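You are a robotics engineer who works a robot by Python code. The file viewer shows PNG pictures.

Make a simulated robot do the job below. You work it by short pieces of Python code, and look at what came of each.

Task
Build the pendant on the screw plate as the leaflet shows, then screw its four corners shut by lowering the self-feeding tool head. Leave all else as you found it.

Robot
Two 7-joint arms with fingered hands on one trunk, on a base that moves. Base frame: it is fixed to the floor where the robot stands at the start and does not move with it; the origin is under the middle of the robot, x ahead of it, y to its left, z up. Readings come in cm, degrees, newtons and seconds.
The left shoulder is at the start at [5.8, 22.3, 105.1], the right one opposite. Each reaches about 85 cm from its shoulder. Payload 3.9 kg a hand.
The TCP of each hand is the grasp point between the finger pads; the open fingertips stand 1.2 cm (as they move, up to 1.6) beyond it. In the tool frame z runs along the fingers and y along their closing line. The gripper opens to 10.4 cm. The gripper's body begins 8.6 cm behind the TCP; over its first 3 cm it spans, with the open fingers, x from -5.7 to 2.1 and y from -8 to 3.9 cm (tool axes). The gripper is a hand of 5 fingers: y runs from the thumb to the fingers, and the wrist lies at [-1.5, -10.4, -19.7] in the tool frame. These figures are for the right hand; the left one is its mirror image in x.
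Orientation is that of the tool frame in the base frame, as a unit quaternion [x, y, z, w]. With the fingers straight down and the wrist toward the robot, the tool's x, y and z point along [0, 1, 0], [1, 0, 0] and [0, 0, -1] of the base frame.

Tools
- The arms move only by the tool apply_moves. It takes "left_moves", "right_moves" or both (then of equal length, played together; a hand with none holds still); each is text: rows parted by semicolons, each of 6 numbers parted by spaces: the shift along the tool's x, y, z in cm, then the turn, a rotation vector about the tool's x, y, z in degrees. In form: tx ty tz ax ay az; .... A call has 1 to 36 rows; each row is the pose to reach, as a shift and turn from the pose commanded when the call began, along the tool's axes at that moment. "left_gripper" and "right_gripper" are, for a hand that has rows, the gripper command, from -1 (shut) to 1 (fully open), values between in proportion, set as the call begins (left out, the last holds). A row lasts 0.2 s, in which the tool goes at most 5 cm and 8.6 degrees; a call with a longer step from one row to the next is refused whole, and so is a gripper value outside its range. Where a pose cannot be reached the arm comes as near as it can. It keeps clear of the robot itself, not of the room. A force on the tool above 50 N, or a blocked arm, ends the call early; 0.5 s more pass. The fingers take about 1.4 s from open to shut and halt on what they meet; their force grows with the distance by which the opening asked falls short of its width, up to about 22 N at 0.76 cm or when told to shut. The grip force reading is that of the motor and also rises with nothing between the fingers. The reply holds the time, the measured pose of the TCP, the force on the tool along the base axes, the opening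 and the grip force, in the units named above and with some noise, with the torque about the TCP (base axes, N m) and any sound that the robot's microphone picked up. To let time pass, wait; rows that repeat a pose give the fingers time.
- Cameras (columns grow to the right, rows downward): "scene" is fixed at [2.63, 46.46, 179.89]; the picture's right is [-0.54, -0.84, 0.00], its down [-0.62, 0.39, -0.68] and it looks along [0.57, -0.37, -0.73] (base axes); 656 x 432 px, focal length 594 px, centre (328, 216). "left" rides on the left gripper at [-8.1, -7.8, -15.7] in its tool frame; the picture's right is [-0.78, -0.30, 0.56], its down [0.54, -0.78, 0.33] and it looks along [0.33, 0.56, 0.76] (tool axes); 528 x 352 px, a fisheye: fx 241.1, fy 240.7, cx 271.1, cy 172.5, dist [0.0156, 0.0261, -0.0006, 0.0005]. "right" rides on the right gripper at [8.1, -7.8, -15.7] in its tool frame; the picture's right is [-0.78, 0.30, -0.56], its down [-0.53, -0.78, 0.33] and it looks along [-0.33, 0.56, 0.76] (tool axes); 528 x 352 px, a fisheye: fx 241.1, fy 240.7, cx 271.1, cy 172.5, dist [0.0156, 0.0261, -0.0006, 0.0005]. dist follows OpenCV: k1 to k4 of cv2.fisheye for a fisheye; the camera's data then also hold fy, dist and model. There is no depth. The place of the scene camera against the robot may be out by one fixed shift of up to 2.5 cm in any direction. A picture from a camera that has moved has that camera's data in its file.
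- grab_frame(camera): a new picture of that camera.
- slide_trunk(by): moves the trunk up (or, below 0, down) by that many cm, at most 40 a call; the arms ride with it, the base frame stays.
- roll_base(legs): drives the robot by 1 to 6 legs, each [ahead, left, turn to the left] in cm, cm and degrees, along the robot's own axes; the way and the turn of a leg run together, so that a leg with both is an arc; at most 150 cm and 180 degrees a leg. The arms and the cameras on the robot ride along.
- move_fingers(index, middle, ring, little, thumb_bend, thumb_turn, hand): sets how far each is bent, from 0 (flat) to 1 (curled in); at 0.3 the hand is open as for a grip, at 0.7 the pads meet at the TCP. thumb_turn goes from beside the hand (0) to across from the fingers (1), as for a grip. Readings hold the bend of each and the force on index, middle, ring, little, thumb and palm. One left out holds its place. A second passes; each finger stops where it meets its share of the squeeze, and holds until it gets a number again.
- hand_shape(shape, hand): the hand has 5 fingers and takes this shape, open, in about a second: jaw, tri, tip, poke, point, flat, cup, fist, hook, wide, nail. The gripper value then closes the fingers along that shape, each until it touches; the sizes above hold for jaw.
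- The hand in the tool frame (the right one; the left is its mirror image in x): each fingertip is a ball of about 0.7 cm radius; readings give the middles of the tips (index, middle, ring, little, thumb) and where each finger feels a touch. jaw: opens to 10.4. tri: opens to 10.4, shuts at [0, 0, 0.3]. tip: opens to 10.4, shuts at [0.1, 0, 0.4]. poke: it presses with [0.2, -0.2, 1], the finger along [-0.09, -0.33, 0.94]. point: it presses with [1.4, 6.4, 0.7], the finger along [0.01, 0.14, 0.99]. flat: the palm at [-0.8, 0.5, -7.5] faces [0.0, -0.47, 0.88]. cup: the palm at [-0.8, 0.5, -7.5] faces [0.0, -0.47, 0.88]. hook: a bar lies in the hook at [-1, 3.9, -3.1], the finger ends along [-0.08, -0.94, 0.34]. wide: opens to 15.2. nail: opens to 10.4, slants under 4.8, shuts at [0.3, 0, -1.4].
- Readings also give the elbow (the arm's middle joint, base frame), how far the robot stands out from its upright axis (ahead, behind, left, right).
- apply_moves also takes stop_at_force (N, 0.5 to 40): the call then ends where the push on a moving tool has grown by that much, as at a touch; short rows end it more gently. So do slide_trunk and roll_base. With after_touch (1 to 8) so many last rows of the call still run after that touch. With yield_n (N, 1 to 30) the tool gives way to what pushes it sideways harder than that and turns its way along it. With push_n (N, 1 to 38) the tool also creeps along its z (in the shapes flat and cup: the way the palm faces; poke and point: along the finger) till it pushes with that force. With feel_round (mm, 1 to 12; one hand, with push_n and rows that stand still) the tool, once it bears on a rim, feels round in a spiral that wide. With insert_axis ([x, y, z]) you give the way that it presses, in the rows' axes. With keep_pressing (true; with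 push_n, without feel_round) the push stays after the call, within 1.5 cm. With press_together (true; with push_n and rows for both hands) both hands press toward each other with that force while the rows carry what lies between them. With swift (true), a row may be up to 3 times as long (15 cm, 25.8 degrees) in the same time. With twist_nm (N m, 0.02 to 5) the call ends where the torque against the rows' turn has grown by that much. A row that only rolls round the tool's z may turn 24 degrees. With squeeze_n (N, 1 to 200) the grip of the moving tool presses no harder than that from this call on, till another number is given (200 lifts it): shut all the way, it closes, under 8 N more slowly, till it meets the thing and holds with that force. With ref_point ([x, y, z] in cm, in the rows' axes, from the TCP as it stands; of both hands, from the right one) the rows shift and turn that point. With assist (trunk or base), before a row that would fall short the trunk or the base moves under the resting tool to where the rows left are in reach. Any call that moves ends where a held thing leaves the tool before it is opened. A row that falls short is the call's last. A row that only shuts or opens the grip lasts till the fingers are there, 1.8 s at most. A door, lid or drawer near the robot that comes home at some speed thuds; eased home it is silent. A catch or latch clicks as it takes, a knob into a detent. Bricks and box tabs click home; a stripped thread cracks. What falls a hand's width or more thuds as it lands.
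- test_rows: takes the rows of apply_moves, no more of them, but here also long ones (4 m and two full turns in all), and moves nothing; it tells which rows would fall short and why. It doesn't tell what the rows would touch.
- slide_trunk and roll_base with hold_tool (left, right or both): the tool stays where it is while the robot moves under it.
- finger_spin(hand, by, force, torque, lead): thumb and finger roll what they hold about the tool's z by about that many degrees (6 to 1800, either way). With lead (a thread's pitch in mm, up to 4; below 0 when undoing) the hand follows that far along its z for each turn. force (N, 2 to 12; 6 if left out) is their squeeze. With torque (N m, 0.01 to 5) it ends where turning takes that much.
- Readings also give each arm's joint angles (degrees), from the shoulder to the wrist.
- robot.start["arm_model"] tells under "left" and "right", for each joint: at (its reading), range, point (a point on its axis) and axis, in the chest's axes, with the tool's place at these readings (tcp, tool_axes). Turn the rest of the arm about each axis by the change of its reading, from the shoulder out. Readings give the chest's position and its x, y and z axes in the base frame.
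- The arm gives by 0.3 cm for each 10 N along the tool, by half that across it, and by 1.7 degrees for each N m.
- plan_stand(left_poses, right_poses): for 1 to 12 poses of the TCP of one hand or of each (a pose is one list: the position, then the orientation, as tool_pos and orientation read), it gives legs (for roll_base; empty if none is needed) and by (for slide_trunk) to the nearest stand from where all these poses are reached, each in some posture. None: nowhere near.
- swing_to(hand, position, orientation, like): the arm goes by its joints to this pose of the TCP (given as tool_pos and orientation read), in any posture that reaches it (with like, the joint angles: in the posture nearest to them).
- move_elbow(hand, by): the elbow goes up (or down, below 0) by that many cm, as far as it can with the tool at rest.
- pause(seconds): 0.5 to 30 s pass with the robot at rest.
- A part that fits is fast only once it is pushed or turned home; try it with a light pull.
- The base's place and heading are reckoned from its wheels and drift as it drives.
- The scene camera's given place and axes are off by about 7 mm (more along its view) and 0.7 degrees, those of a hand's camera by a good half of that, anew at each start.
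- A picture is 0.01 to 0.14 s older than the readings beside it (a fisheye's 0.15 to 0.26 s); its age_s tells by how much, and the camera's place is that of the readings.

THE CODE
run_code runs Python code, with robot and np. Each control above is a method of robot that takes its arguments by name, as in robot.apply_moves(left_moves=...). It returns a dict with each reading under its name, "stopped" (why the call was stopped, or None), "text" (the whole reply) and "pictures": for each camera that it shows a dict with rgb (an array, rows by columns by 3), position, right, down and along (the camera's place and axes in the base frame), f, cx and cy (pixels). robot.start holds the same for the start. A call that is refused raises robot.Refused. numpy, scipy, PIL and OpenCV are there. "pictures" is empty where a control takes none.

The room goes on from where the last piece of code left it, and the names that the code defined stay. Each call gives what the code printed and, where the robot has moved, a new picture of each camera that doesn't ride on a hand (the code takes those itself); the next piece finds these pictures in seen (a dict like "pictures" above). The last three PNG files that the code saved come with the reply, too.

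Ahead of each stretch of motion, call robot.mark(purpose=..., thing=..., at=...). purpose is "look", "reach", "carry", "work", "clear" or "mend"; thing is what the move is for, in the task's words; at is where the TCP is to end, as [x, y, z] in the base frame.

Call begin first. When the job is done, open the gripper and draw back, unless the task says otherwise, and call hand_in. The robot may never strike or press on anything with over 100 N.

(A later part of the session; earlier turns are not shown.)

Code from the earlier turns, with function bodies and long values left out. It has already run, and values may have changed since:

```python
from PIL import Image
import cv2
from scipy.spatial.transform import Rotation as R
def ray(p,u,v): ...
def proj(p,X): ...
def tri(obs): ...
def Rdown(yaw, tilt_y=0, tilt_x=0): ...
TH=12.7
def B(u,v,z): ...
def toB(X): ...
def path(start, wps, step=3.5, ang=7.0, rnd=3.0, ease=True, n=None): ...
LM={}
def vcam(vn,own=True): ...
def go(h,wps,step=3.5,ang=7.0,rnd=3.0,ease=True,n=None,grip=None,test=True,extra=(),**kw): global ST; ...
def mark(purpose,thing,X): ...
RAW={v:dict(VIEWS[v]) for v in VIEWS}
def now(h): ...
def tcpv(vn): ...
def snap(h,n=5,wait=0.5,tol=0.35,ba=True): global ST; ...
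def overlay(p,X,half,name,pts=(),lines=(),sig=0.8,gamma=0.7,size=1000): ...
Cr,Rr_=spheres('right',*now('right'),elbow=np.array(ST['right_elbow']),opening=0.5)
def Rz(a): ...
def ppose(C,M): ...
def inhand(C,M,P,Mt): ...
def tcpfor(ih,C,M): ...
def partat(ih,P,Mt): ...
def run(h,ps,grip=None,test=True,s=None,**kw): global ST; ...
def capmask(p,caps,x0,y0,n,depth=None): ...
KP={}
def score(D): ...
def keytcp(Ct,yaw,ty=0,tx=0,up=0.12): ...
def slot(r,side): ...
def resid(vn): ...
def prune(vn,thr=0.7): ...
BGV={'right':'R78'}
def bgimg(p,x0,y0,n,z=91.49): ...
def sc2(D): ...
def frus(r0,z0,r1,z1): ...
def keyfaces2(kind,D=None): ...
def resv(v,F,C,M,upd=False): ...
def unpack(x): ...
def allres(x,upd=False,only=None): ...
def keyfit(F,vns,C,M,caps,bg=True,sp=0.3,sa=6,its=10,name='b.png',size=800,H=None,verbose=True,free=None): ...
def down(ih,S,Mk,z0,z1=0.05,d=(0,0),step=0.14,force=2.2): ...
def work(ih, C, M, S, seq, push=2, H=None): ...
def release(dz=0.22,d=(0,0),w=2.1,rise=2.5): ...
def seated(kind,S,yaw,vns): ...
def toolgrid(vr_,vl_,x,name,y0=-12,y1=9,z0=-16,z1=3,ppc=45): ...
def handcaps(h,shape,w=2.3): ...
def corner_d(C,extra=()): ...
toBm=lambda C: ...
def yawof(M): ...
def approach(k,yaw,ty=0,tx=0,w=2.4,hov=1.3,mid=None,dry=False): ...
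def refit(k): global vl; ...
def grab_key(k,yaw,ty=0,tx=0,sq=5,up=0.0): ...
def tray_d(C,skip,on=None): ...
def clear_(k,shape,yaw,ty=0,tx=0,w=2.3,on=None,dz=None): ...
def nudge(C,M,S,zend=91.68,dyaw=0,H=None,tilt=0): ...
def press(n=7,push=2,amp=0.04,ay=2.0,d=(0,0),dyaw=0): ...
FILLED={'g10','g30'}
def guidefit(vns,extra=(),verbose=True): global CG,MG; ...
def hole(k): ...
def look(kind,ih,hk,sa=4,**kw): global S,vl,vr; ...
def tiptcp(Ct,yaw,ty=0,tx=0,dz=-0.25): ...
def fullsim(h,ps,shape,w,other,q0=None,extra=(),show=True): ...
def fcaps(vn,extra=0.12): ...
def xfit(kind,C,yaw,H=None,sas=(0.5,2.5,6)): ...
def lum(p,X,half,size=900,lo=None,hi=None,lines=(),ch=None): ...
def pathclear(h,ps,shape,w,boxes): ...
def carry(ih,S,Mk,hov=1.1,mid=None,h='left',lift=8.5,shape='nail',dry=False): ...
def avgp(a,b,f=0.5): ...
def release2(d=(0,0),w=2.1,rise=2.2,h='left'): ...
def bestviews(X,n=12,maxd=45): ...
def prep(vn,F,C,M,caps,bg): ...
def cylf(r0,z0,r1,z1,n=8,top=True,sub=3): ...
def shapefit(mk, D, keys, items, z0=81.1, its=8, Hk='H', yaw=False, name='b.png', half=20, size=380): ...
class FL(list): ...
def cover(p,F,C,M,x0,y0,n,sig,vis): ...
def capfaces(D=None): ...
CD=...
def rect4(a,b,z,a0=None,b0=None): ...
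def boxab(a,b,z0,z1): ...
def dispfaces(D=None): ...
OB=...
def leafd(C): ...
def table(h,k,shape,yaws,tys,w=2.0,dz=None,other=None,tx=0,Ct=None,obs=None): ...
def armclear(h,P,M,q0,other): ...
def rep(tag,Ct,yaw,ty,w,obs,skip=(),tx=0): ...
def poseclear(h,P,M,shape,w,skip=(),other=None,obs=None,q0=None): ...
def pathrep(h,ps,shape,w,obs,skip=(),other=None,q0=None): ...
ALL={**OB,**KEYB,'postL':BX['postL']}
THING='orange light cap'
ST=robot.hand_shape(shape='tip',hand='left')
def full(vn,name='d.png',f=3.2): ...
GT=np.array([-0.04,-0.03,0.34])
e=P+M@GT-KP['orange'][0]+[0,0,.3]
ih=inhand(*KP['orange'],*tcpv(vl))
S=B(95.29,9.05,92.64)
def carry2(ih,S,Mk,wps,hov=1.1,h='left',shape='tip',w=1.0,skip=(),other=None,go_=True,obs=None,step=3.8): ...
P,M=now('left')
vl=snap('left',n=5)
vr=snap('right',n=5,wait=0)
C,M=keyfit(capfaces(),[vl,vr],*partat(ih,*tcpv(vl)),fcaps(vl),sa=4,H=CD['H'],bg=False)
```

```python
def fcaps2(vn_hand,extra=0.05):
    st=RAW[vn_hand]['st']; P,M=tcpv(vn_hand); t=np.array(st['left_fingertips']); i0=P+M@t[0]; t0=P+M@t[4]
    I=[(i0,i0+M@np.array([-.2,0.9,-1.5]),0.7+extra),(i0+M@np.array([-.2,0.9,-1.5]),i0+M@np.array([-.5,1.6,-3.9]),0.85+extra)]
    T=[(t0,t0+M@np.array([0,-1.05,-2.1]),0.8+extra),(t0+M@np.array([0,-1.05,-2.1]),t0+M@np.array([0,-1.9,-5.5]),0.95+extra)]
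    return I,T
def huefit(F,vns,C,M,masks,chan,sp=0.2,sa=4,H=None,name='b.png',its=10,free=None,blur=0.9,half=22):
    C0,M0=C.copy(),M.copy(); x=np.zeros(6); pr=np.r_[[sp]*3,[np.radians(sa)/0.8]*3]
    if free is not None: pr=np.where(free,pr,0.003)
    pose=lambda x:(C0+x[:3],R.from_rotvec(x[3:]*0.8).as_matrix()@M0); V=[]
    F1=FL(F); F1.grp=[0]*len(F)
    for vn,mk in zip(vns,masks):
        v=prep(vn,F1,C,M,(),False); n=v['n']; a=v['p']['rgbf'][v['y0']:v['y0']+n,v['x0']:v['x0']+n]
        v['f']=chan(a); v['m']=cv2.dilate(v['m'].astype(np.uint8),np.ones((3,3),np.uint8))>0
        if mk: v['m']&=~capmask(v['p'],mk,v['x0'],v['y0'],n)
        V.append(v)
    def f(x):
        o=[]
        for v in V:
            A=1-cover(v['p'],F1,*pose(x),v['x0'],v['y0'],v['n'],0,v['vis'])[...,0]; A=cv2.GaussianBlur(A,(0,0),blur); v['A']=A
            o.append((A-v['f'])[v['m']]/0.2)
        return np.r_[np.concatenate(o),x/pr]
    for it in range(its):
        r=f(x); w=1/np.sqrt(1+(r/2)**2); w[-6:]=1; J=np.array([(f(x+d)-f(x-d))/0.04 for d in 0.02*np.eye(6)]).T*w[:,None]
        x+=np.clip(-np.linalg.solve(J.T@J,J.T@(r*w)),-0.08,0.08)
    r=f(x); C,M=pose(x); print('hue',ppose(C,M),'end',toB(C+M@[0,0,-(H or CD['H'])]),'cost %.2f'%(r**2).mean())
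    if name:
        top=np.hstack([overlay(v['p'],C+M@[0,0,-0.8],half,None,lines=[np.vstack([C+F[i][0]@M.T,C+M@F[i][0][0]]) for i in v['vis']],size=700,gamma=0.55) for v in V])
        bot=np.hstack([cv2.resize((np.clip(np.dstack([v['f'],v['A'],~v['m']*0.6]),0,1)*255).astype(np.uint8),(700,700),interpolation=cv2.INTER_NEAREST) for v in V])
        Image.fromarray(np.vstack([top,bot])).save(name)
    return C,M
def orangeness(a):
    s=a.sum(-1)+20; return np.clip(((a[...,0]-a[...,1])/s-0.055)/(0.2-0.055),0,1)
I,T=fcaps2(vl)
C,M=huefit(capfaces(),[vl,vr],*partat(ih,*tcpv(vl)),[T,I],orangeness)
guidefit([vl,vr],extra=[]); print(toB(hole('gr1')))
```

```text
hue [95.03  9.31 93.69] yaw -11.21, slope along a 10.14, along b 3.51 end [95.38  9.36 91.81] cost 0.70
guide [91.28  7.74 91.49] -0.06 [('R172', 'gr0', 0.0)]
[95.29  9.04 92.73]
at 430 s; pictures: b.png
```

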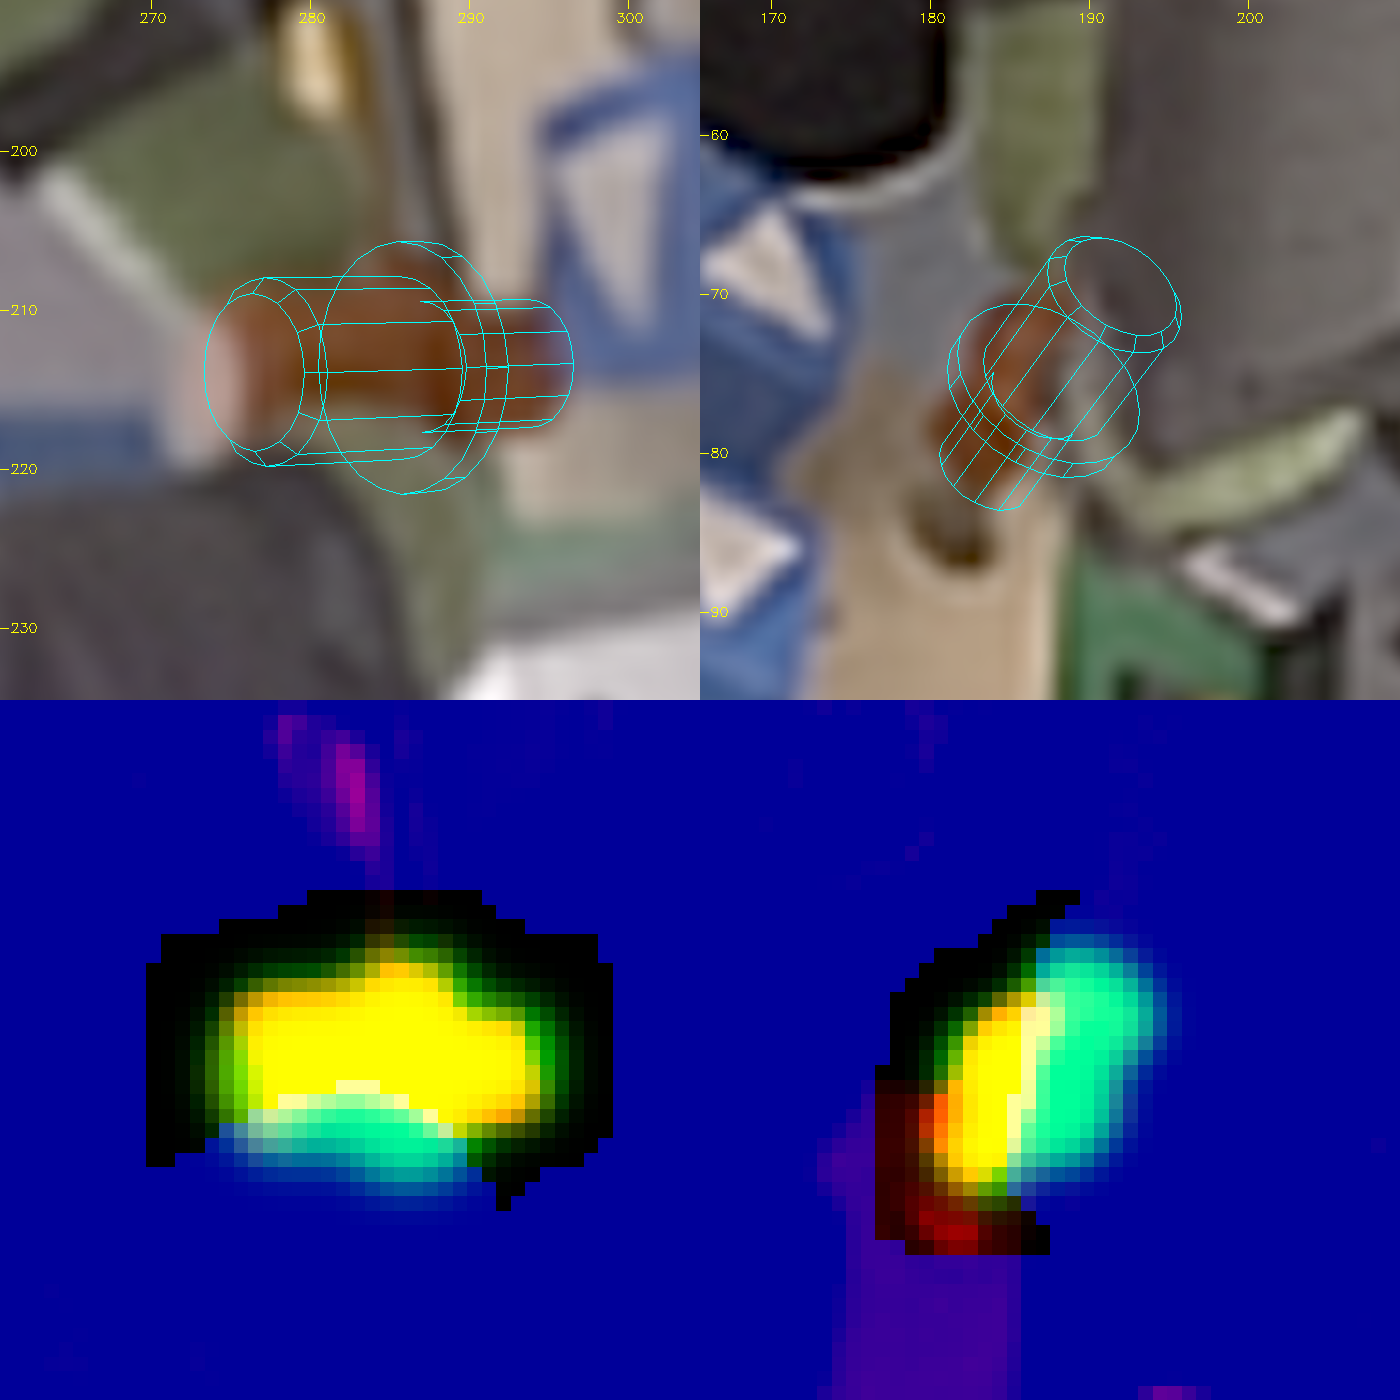

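```python
pl,pr_=vcam(vl),vcam(vr)
E,er=tri([(pl,294.2,214.1),(pr_,183.3,79.3)]); print(toB(E),er)
d=ray(pl,273.3,214.7); ts=np.linspace(15,22,1400); X=pl['position']+ts[:,None]*d; dist=np.linalg.norm(X-E,axis=1)
C0=partat(ih,*tcpv(vl))[0]; print('prior top',toB(C0),'nearest on ray',toB(X[np.linalg.norm(X-C0,axis=1).argmin()]),np.linalg.norm(X[np.linalg.norm(X-C0,axis=1).argmin()]-E))
def axisM(C,E):
    z=(C-E)/np.linalg.norm(C-E); x=np.cross([0,1,0],z); x/=np.linalg.norm(x); return np.c_[x,np.cross(z,x),z]
Ct=X[np.linalg.norm(X-C0,axis=1).argmin()]; Mc=axisM(Ct,E)
def capline(C,M):
    t=np.linspace(0,2*np.pi,25); c=np.c_[np.cos(t),np.sin(t),0*t]
    return [C+(c*r+[0,0,z])@M.T for r,z in ((CD['r']-.05,0),(CD['fl'],-CD['h']-.07),(CD['st'],-CD['H']))]
def holeline(S,r=0.375):
    t=np.linspace(0,2*np.pi,25); return [np.c_[S[0]+r*np.cos(t),S[1]+r*np.sin(t),0*t+91.49]]
Image.fromarray(np.hstack([overlay(p,E+[0,0,0.6],20,None,lines=capline(Ct,Mc)+holeline(hole('gr1')),size=900,gamma=0.55) for p in (pl,pr_)])).save('b.png')
```

```text
[95.26  9.46 91.89] [array([-0.3,  0.2]), array([-0.2,  0.1])]
prior top [95.25  9.29 93.74] nearest on ray [95.3   9.32 93.83] 1.9531454360602938
at 430 s; pictures: b.png
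```

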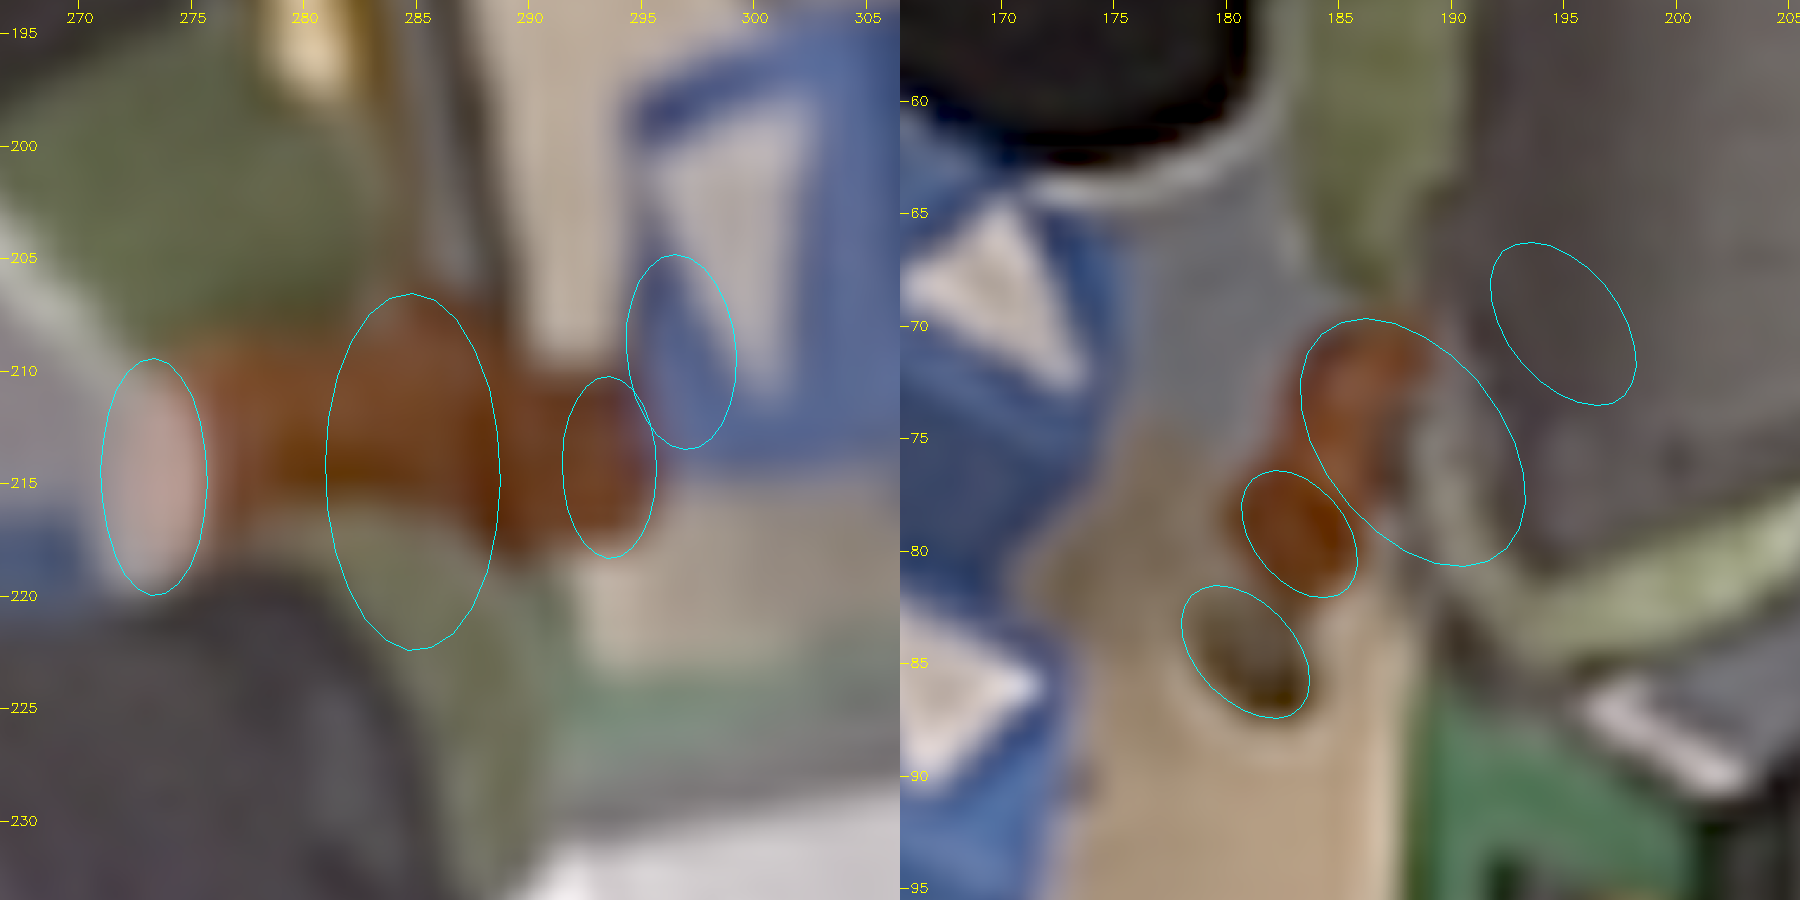

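```python
S=B(95.3,9.05,92.64)
mark('work',THING,tcpv(vl)[0]+B(0.03,-0.4,-1.1))
ih=inhand(Ct,Mc,*tcpv(vl)); HC=np.linalg.norm(Ct-E)
nudge(Ct,Mc,S,zend=91.66,H=HC,tilt=0.7)
vl=snap('left',n=5); vr=snap('right',n=5,wait=0)
def capshow():
    global pl,pr_
    pl,pr_=vcam(vl),vcam(vr); C,M=partat(ih,*tcpv(vl)); E=C+M@[0,0,-HC]; print('pred top',toB(C),'end',toB(E),[np.round(proj(p,E),1) for p in (pl,pr_)],ST['left_finger forces'],ST['left_mean force'])
    Image.fromarray(np.hstack([overlay(p,E+[0,0,0.6],20,None,lines=capline(C,M)+holeline(S),size=900,gamma=0.55) for p in (pl,pr_)])).save('b.png')
    return C,M
C,M=capshow()
```

```text
nudge [ 0.04 -0.41 -0.23]
left t 430.3 B [95.22  8.92 93.53] yaw -69.8 zax [ 0.51  0.14 -0.85] F [ 0.43 -0.81  0.2 ] T [-0.   -0.02  0.01] w 0.43 gf 3.6 ff [3.7, 0.0, 0.0, 0.0, 3.9, 0.0]
   q [110.4, 22.3, -95.5, 77.4, 79.0, -44.4, -16.4] elbow [ 63.38  40.03 109.84] tips [-0.12, 0.95, 0.4] [-0.03, -1.17, 0.26] stopped: None
L173 landmarks 7 TCP [95.1   8.88 93.53] yaw -69.82 zax [0.5104, 0.1447] VD [ 0.01  0.   -0.01  0.03 -0.02  0.01] F [0.19 0.37 0.3 ] w 0.43
R174 landmarks 7 TCP [100.64  -5.58  96.18] yaw 63.51 zax [0.3387, 0.0619] VD [-0.06  0.02  0.03 -0.    0.02  0.02] F [-0.1   0.02  0.3 ] w 1.15
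pred top [95.31  8.98 93.62] end [95.29  9.04 91.67] [array([293.9, 214.3]), array([181.9,  83.6])] [3.8, 0.0, 0.0, 0.0, 3.8, 0.0] [0.23, 0.44, -0.1]
at 431 s; pictures: scene, b.png
```

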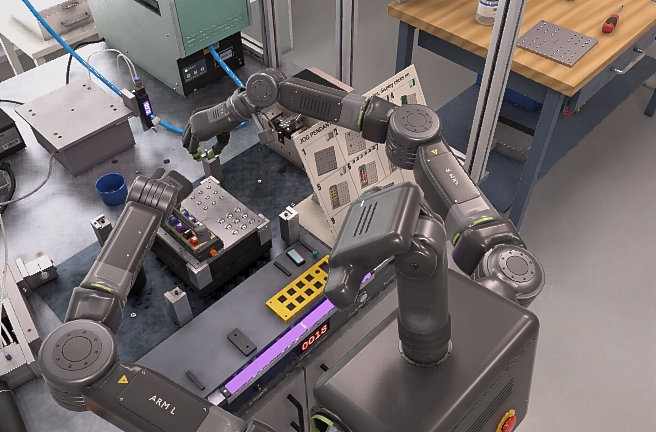

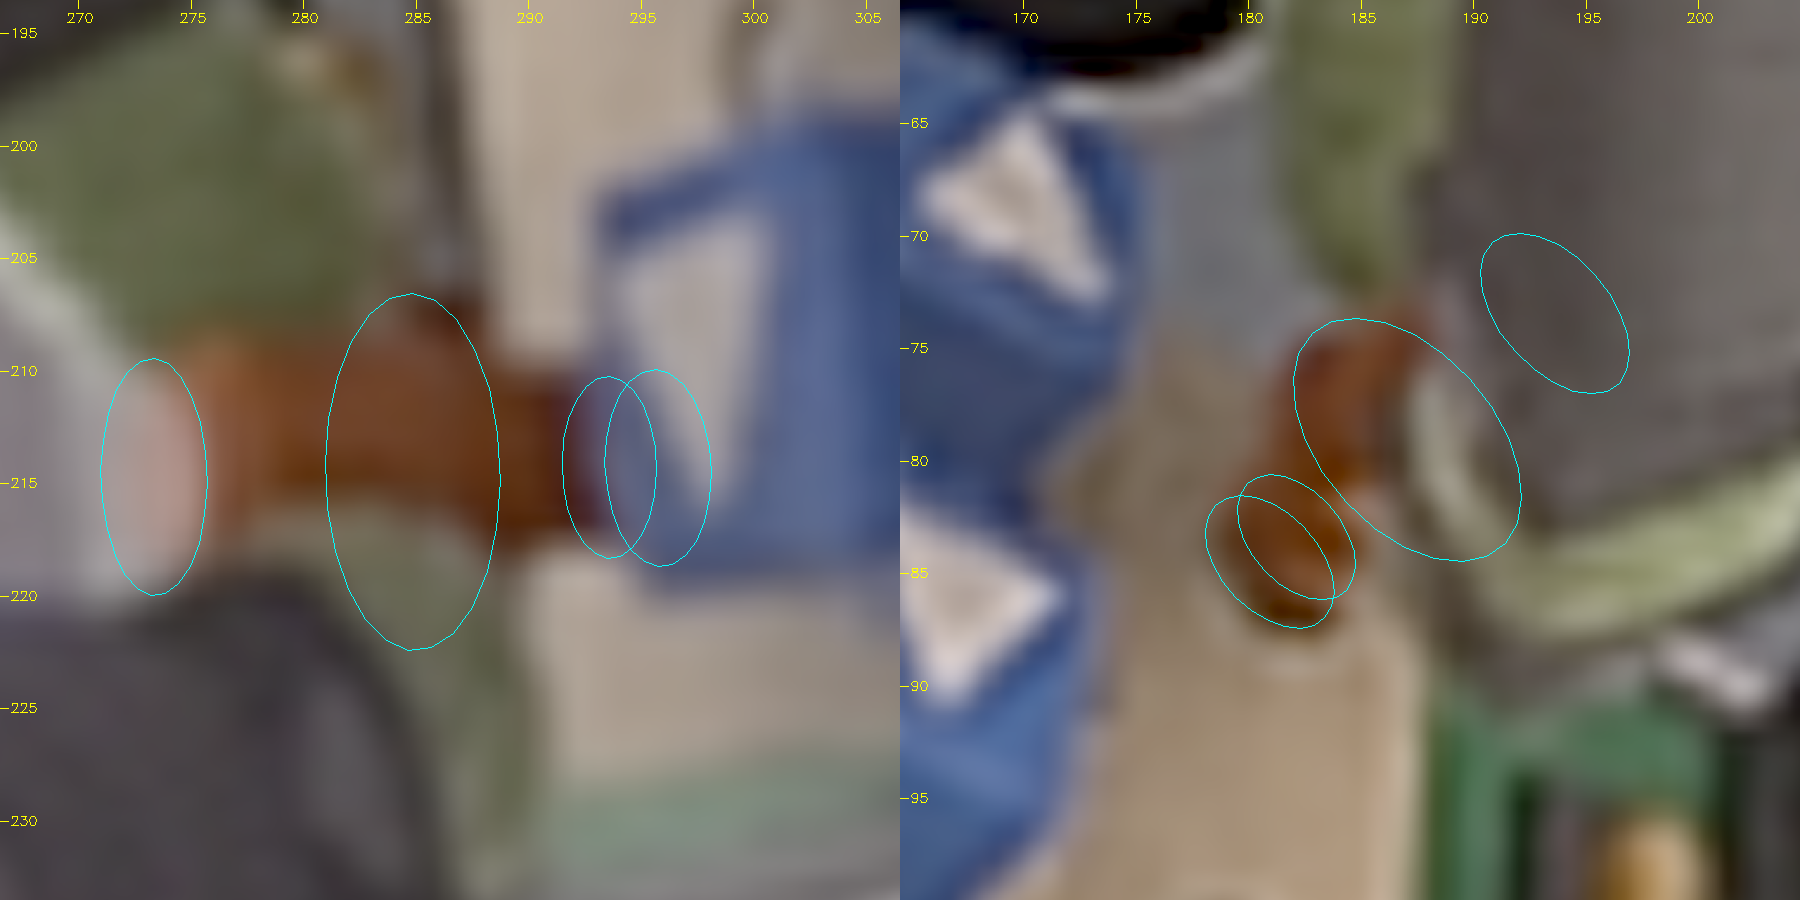

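```python
z=press(n=8,push=1.5,amp=0.03,ay=0,d=(0.01,0.03))
vl=snap('left',n=4); vr=snap('right',n=4,wait=0)
C,M=capshow(); print(ST.get('left_touch'))
```

```text
left t 432.7 B [95.21  9.01 92.84] yaw -69.8 zax [ 0.51  0.14 -0.85] F [-0.73 -0.04  0.5 ] T [-0.01 -0.04  0.02] w 0.44 gf 4.0 ff [4.0, 0.1, 0.1, 0.0, 4.1, 0.0]
   q [109.9, 22.4, -95.7, 77.6, 78.5, -44.0, -16.1] elbow [ 63.14  39.78 109.92] tips [-0.12, 0.95, 0.4] [-0.1, -1.05, 0.27] stopped: None
sank 0.62
L175 landmarks 7 TCP [95.11  8.94 92.98] yaw -69.78 zax [0.5099, 0.1453] VD [-0.06 -0.03 -0.05  0.01 -0.01  0.  ] F [ 1.14 -0.87  0.5 ] w 0.44
R176 landmarks 7 TCP [100.65  -5.59  96.18] yaw 63.48 zax [0.3388, 0.0619] VD [-0.05  0.01  0.04  0.01  0.01  0.01] F [ 0.01  0.51 -0.8 ] w 1.15
pred top [95.32  9.04 93.08] end [95.31  9.1  91.13] [array([293.9, 214.3]), array([178.9,  85.9])] [4.1, 0.1, 0.0, 0.0, 4.0, 0.0] [0.21, -0.11, 0.09]
[[-0.14, 0.51, 0.32], None, None, None, [0.01, -0.51, 0.4]]
at 433 s; pictures: scene, b.png
```

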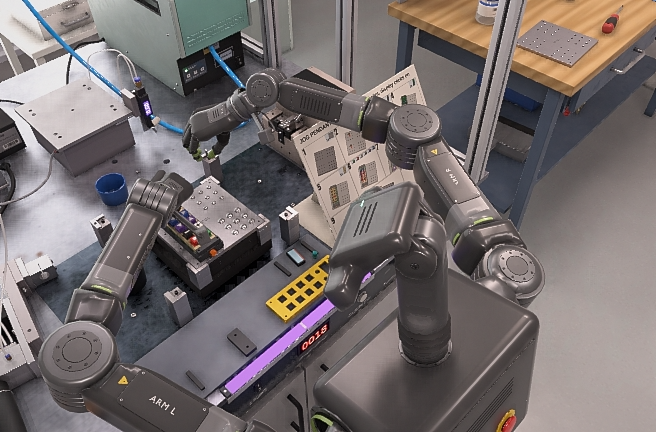

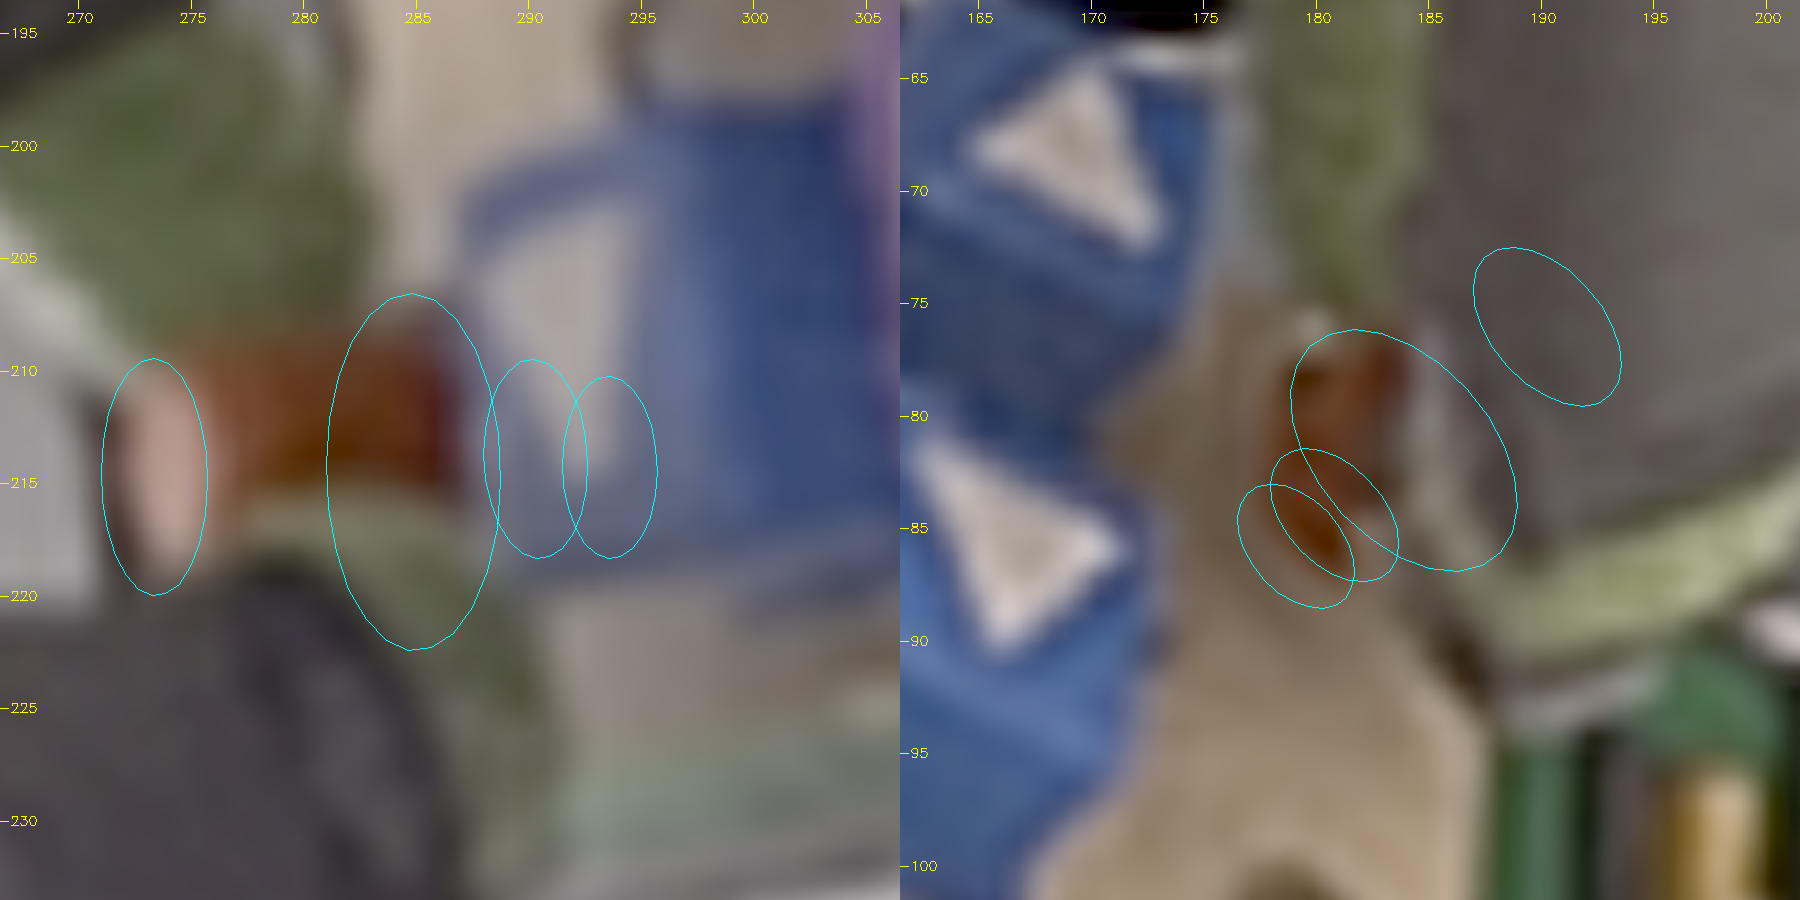

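```python
release(dz=0.25,d=(-0.02,-0.02),w=1.9,rise=2.8)
FILLED.add('gr1')
vr=snap('right',n=4); vl=snap('left',wait=0,n=4)
F=capfaces(); F2=FL(F[12:]); F2.grp=F.grp[12:]
keyfit(F2,[vl,vr],S,Rz(TH),(),bg=False,sa=1,H=CD['H'])
Mt_=Rdown(TH-66,2,0); Pt_=KP['teal'][0]-[0,0,.25]-Mt_@GT
s=now('left'); ps=path(s,[(B(84,1,97),Rdown(TH-68,20,0)),(Pt_+B(0,1.0,9),Mt_),(Pt_+[0,0,1.6],Mt_)],step=4,ang=8,rnd=4)
OB.pop('orange'); ALL.pop('orange'); ALL['capL']=((94.8,8.55,0),(95.8,9.55,92.66))
pathrep('left',ps,'tip',1.9,ALL,('teal',),other=(Cr,Rr_));
```

```text
left t 433.9 B [95.09  8.94 92.69] yaw -69.8 zax [ 0.51  0.14 -0.85] F [ 0.49 -0.11 -0.2 ] T [0.   0.   0.03] w 0.44 gf 3.8 ff [4.1, 0.0, 0.0, 0.0, 4.0, 0.0]
   q [109.7, 22.4, -95.7, 77.7, 78.1, -43.8, -15.9] elbow [ 63.44  40.09 109.51] tips [-0.12, 0.95, 0.4] [-0.1, -1.05, 0.27] stopped: None
left t 436.3 B [95.12  8.87 95.57] yaw -69.8 zax [ 0.51  0.15 -0.85] F [ 0.12 -0.85  0.8 ] T [-0.03  0.03 -0.05] w 1.67 gf 0.1 ff [0.0, 0.0, 0.1, 0.0, 0.1, 0.0]
   q [111.6, 22.1, -93.8, 76.5, 80.8, -46.6, -18.0] elbow [ 63.03  39.92 110.83] tips [0.04, 1.63, 0.49] [0.07, -1.83, 0.26] stopped: None
R177 landmarks 7 TCP [100.66  -5.61  96.17] yaw 63.46 zax [0.338, 0.062] VD [-0.05  0.04  0.04  0.03  0.    0.  ] F [0.12 0.08 0.1 ] w 1.15
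L178 landmarks 9 TCP [95.11  8.87 95.56] yaw -69.79 zax [0.5094, 0.1454] VD [-0.02  0.03  0.01  0.03 -0.01 -0.01] F [-0.61  0.03  0.5 ] w 1.67
fit [95.31  8.95 92.74] yaw 0.94, slope along a -0.82, along b 1.41 end [95.29  9.   90.82] cost 0.434
12 {'ik': (np.float64(-0.0), 11), 'leaf': (0.56, 11), 'postR': (1.03, 11), 'cover': (1.48, 11), 'k01': (1.78, 0), 'disp': (1.81, 11), 'strip2': (1.9, 11), 'k00': (2.05, 0), 'k10': (2.18, 1), 'capL': (2.21, 0), 'other': (2.24, 5), 'k11': (2.32, 1), 'tray': (2.43, 11), 'k20': (2.6, 2), 'k21': (2.76, 1), 'k30': (2.82, 2), 'guide': (3.03, 0), 'k31': (3.89, 2)} [106   4 -97  92  77 -50  29]
at 437 s; pictures: scene, b.png
```

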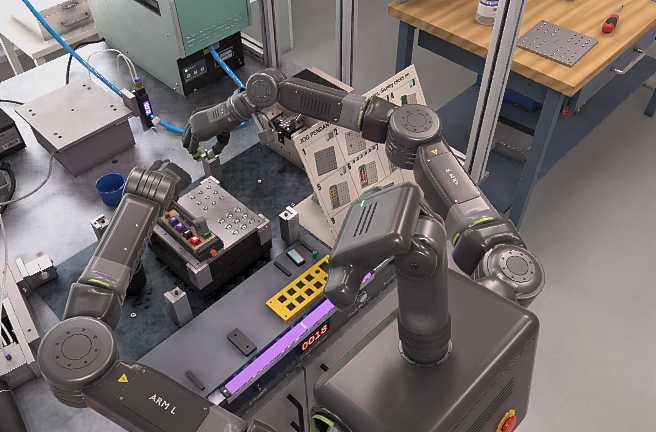

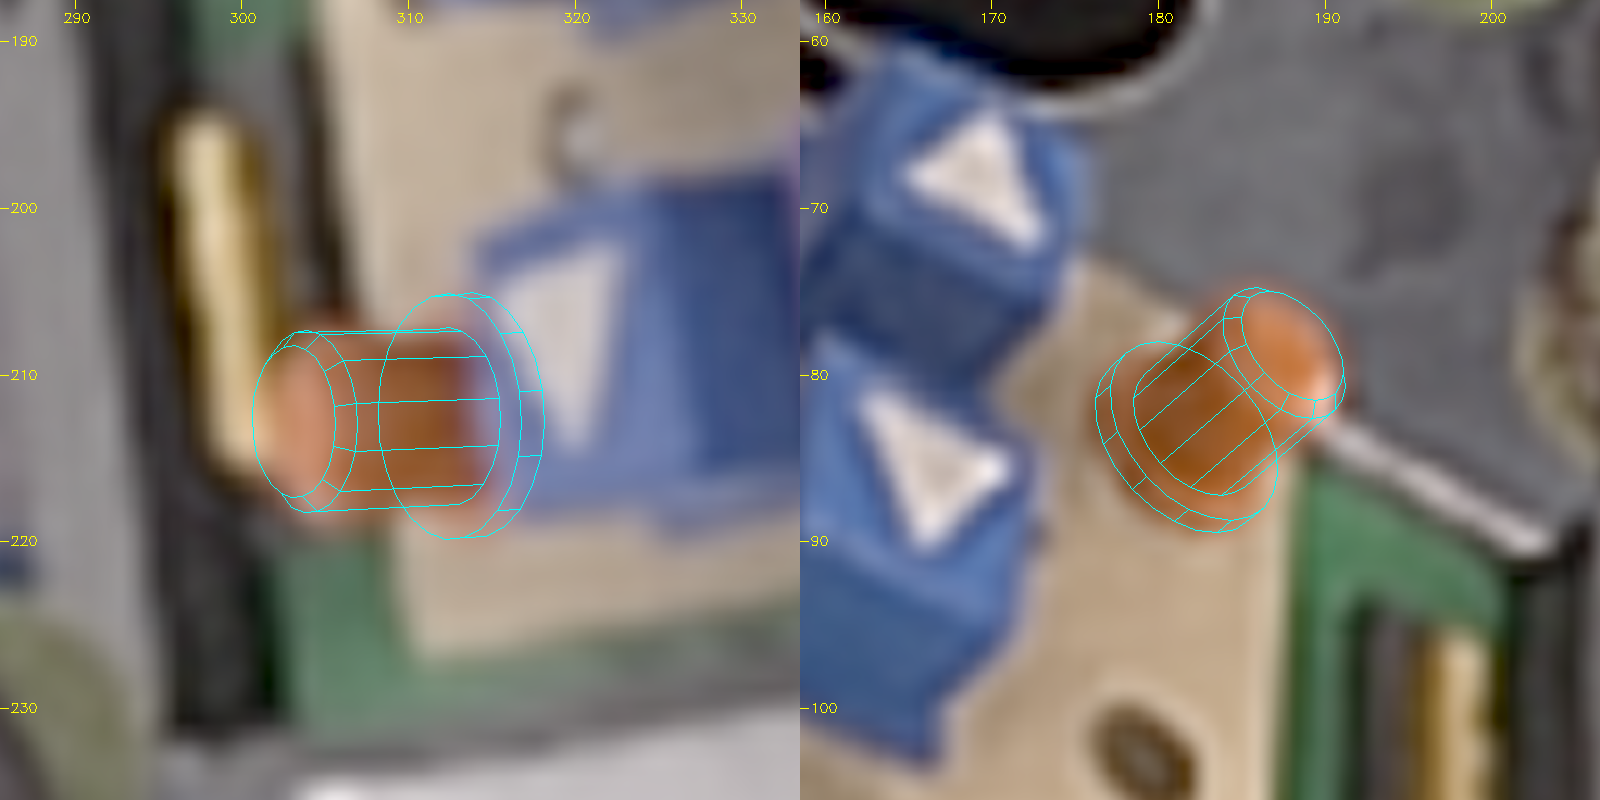

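```python
THING='teal light cap'; BGV['right']=vr
ps=path(s,[(B(82,4,96.7),Rdown(TH-68,24,0)),(Pt_+B(0,2.0,8),Mt_),(Pt_+[0,0,1.6],Mt_)],step=4,ang=8,rnd=4)
pathrep('left',ps,'tip',1.9,ALL,('teal',),other=(Cr,Rr_))
mark('reach',THING,Pt_); run('left',ps,s=s)
vl=snap('left',n=5)
KP['teal']=keyfit(capfaces(),[vl,'L48','L166'],*KP['teal'],(),bg=False,free=[1,1,0,0,0,0],size=600,sp=0.15,name='c.png',H=CD['H'])
keyfit(capfaces(),[vl],*KP['teal'],(),bg=False,free=[1,1,0,0,0,0],size=600,sp=0.15,name=None,H=CD['H'])
full(vl)
```

```text
11 {'ik': (np.float64(-0.0), 10), 'leaf': (0.56, 10), 'postR': (1.03, 10), 'cover': (1.48, 10), 'k01': (1.76, 0), 'disp': (1.81, 10), 'strip2': (1.9, 10), 'k00': (1.95, 0), 'k11': (2.13, 1), 'k21': (2.16, 1), 'k10': (2.23, 1), 'capL': (2.37, 0), 'k20': (2.41, 1), 'tray': (2.43, 10), 'k30': (2.43, 2), 'k31': (2.69, 2), 'guide': (3.01, 0)} [106   4 -96  92  76 -51  29]
left t 439.4 B [ 71.96 -10.53  84.62] yaw -66.1 zax [ 0.04  0.01 -1.  ] F [-0.7  -0.36  0.4 ] T [ 0.02 -0.    0.  ] w 1.67 gf 0.2 ff [0.0, 0.0, 0.0, 0.0, 0.1, 0.0]
   q [105.1, 3.8, -96.3, 92.4, 75.8, -50.8, 29.3] elbow [ 65.02  29.97 107.74] tips [0.04, 1.63, 0.49] [0.07, -1.83, 0.26] stopped: None
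L179 landmarks 8 TCP [ 71.98 -10.47  84.72] yaw -66.23 zax [0.0349, 0.0112] VD [ 0.01  0.03 -0.    0.01 -0.01 -0.01] F [-0.62  0.45  0.5 ] w 1.67
fit [ 71.95 -10.4   83.02] yaw 0.02, slope along a -0.14, along b 0.07 end [ 71.95 -10.4   81.1 ] cost 0.179
fit [ 71.91 -10.42  83.02] yaw 0.02, slope along a -0.17, along b 0.05 end [ 71.91 -10.42  81.1 ] cost 0.174
at 440 s; pictures: scene, c.png, d.png
```

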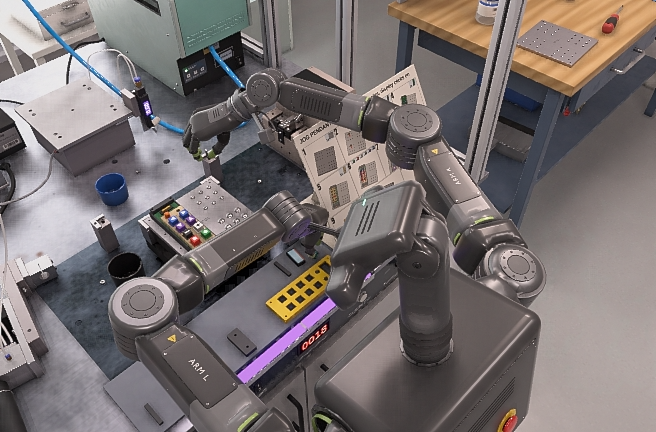

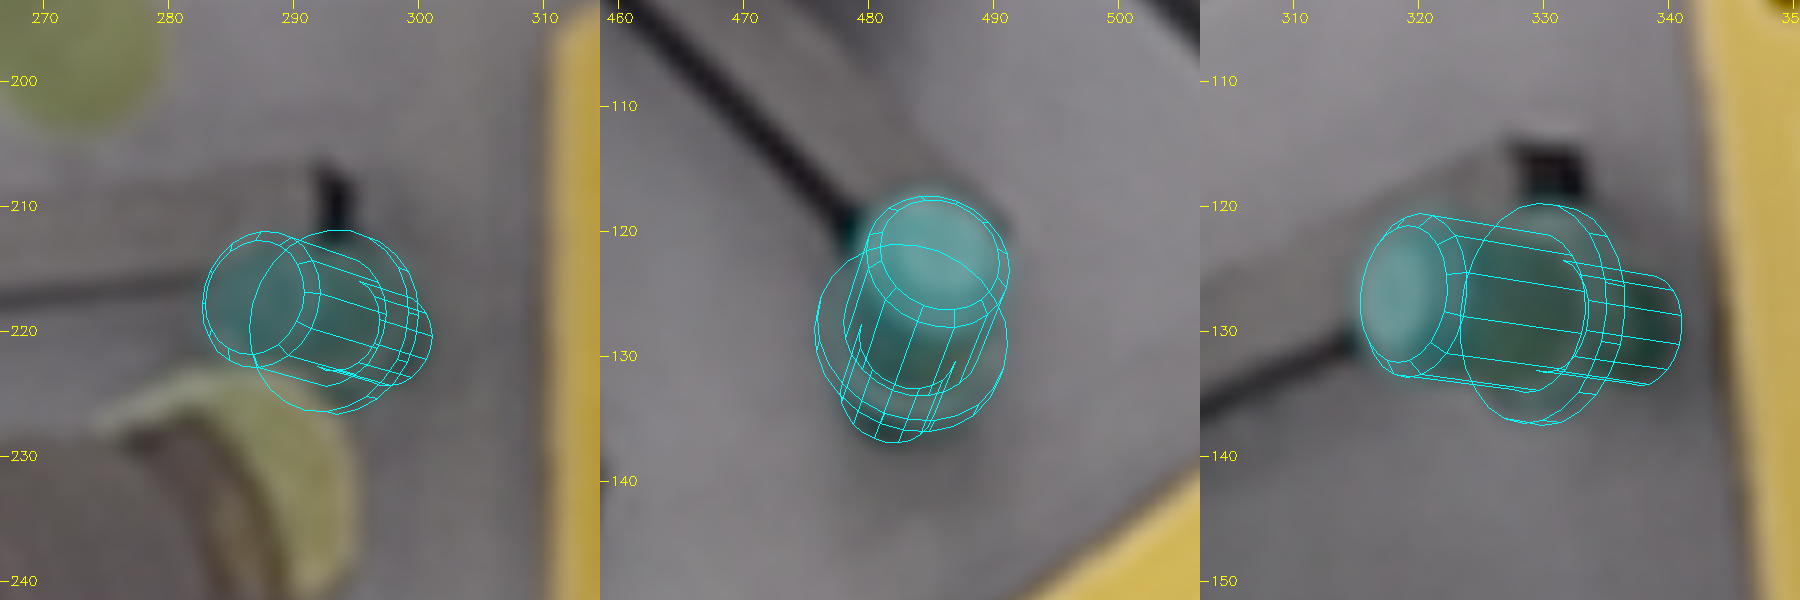

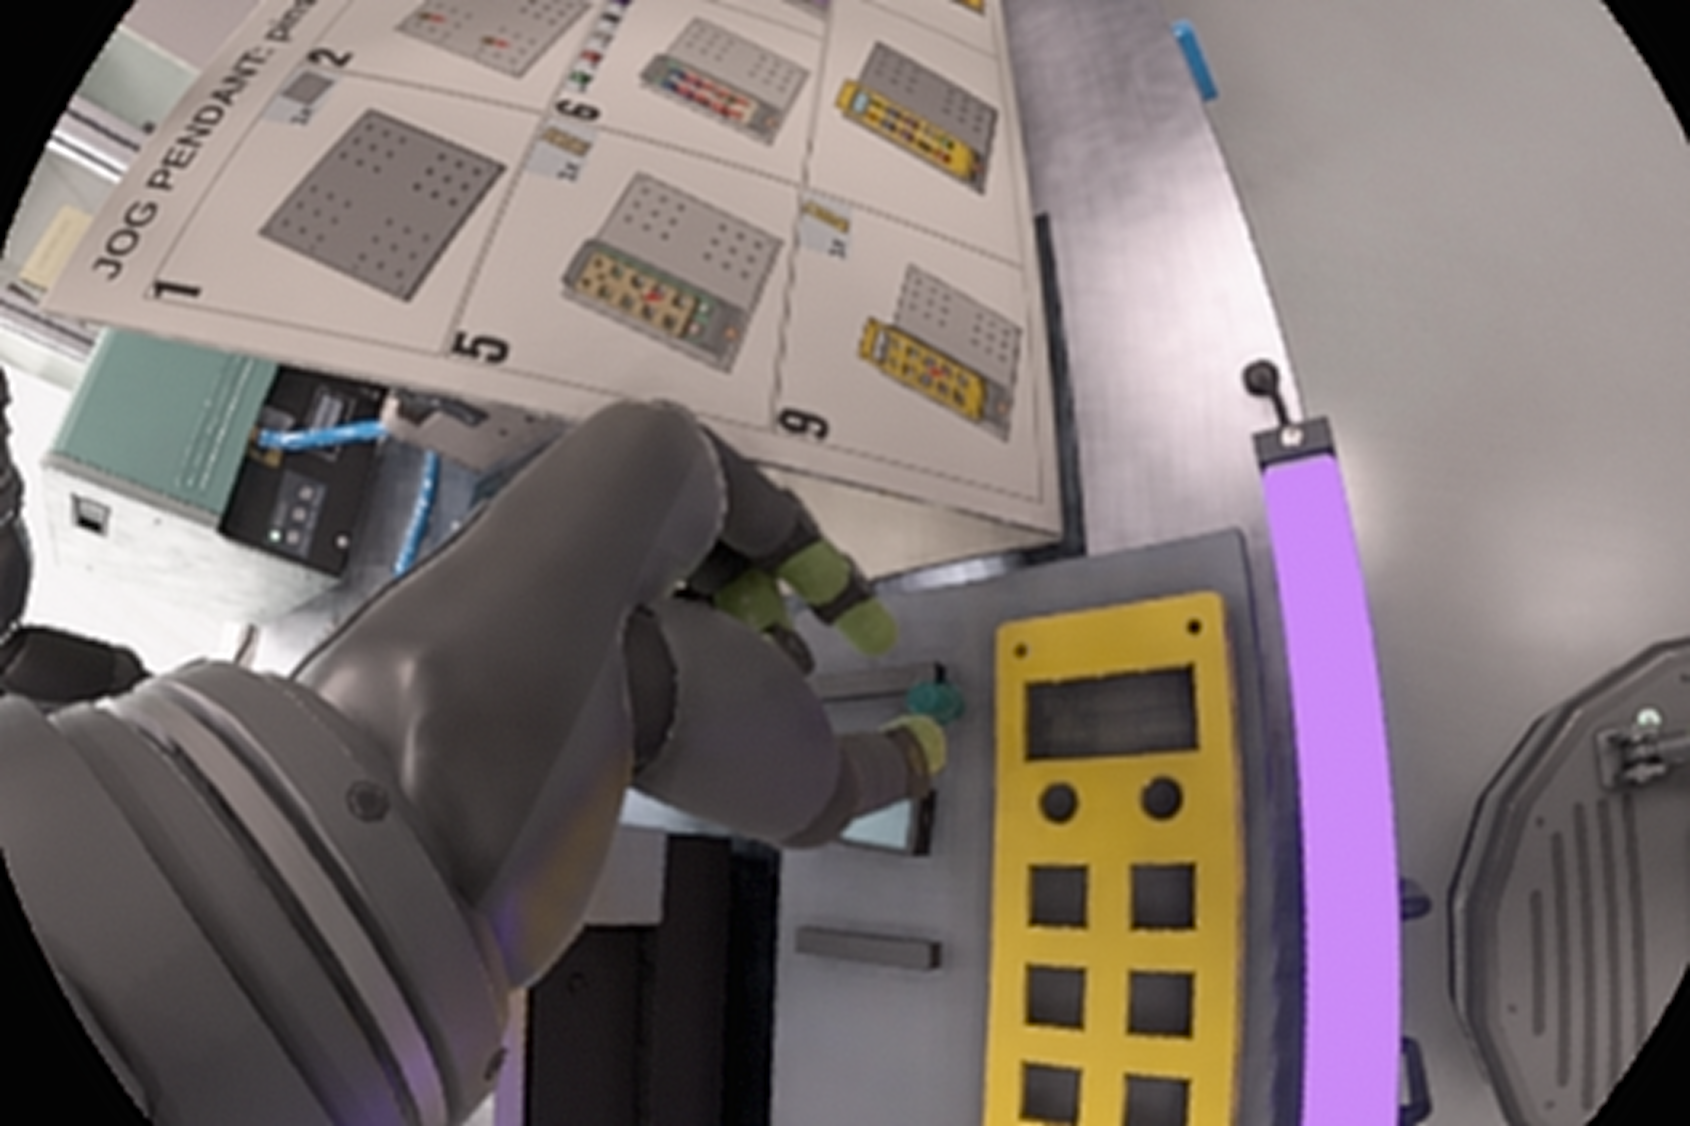

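```python
VLEAF=vl
Ctg=KP['teal'][0]+B(-0.015,-0.005,-0.28); Pt_=Ctg-Mt_@GT
go('left',[(Pt_,Mt_)],n=4); vl=snap('left',n=4)
P,M=tcpv(vl); e=P+M@GT-Ctg; print('grip pt error',np.round(toB(e),2),ST['left_finger forces'])
assert np.linalg.norm(e)<0.3
run('left',[(P-e,M)]*2,s=(P,M),grip=-1,squeeze_n=4,test=False)
vl=snap('left',n=4,wait=0.8); print(ST['left_finger forces'],ST['left_fingertips'][0],ST['left_fingertips'][4],ST.get('left_touch'))
ih=inhand(*KP['teal'],*tcpv(vl)); print(ih[0])
overlay(vcam(vl),KP['teal'][0]-[0,0,.6],22,'c.png',lines=capline(*KP['teal']),size=800,gamma=0.6);
```

```text
left t 441.1 B [ 71.99 -10.47  83.13] yaw -65.7 zax [ 0.03  0.01 -1.  ] F [-0.67 -0.26  0.  ] T [-0.02  0.01  0.  ] w 1.67 gf 0.1 ff [0.1, 0.0, 0.0, 0.0, 0.0, 0.0]
   q [103.5, 3.9, -97.4, 92.7, 73.3, -49.9, 30.8] elbow [ 65.25  29.58 106.84] tips [0.04, 1.63, 0.49] [0.07, -1.83, 0.26] stopped: None
["left joints allow a turn about the tool's z of: [90.0, -100.0]"]
L180 landmarks 8 TCP [ 71.92 -10.39  83.09] yaw -65.76 zax [0.0326, 0.0124] VD [ 0.01  0.04  0.01  0.01 -0.01 -0.01] F [0.18 0.78 0.4 ] w 1.67
grip pt error [-0.06  0.03  0.01] [0.1, 0.1, 0.0, 0.0, 0.1, 0.0]
left t 442.9 B [ 72.03 -10.42  83.14] yaw -65.7 zax [ 0.03  0.01 -1.  ] F [0.33 0.54 1.2 ] T [ 0.    0.01 -0.02] w 0.0 gf 3.7 ff [6.1, 0.0, 0.0, 0.1, 6.2, 0.1]
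   q [103.5, 3.8, -97.4, 92.5, 73.4, -49.9, 30.6] elbow [ 65.26  29.73 106.92] tips [-0.09, 0.53, 0.46] [-0.02, -1.48, 0.27] stopped: None
L181 landmarks 8 TCP [ 71.97 -10.44  83.12] yaw -65.85 zax [0.0325, 0.0117] VD [ 0.02  0.01 -0.02  0.   -0.01  0.  ] F [-1.01  0.53  1.2 ] w 0.0
[5.7, 0.0, 0.0, 0.1, 5.8, 0.0] [-0.23, 0.51, 0.41] [-0.02, -1.48, 0.27] [[-0.15, -0.06, 0.44], None, None, None, [-0.09, -0.88, 0.49]]
[-0.01 -0.04  0.1 ]
at 444 s; pictures: scene, c.png
```

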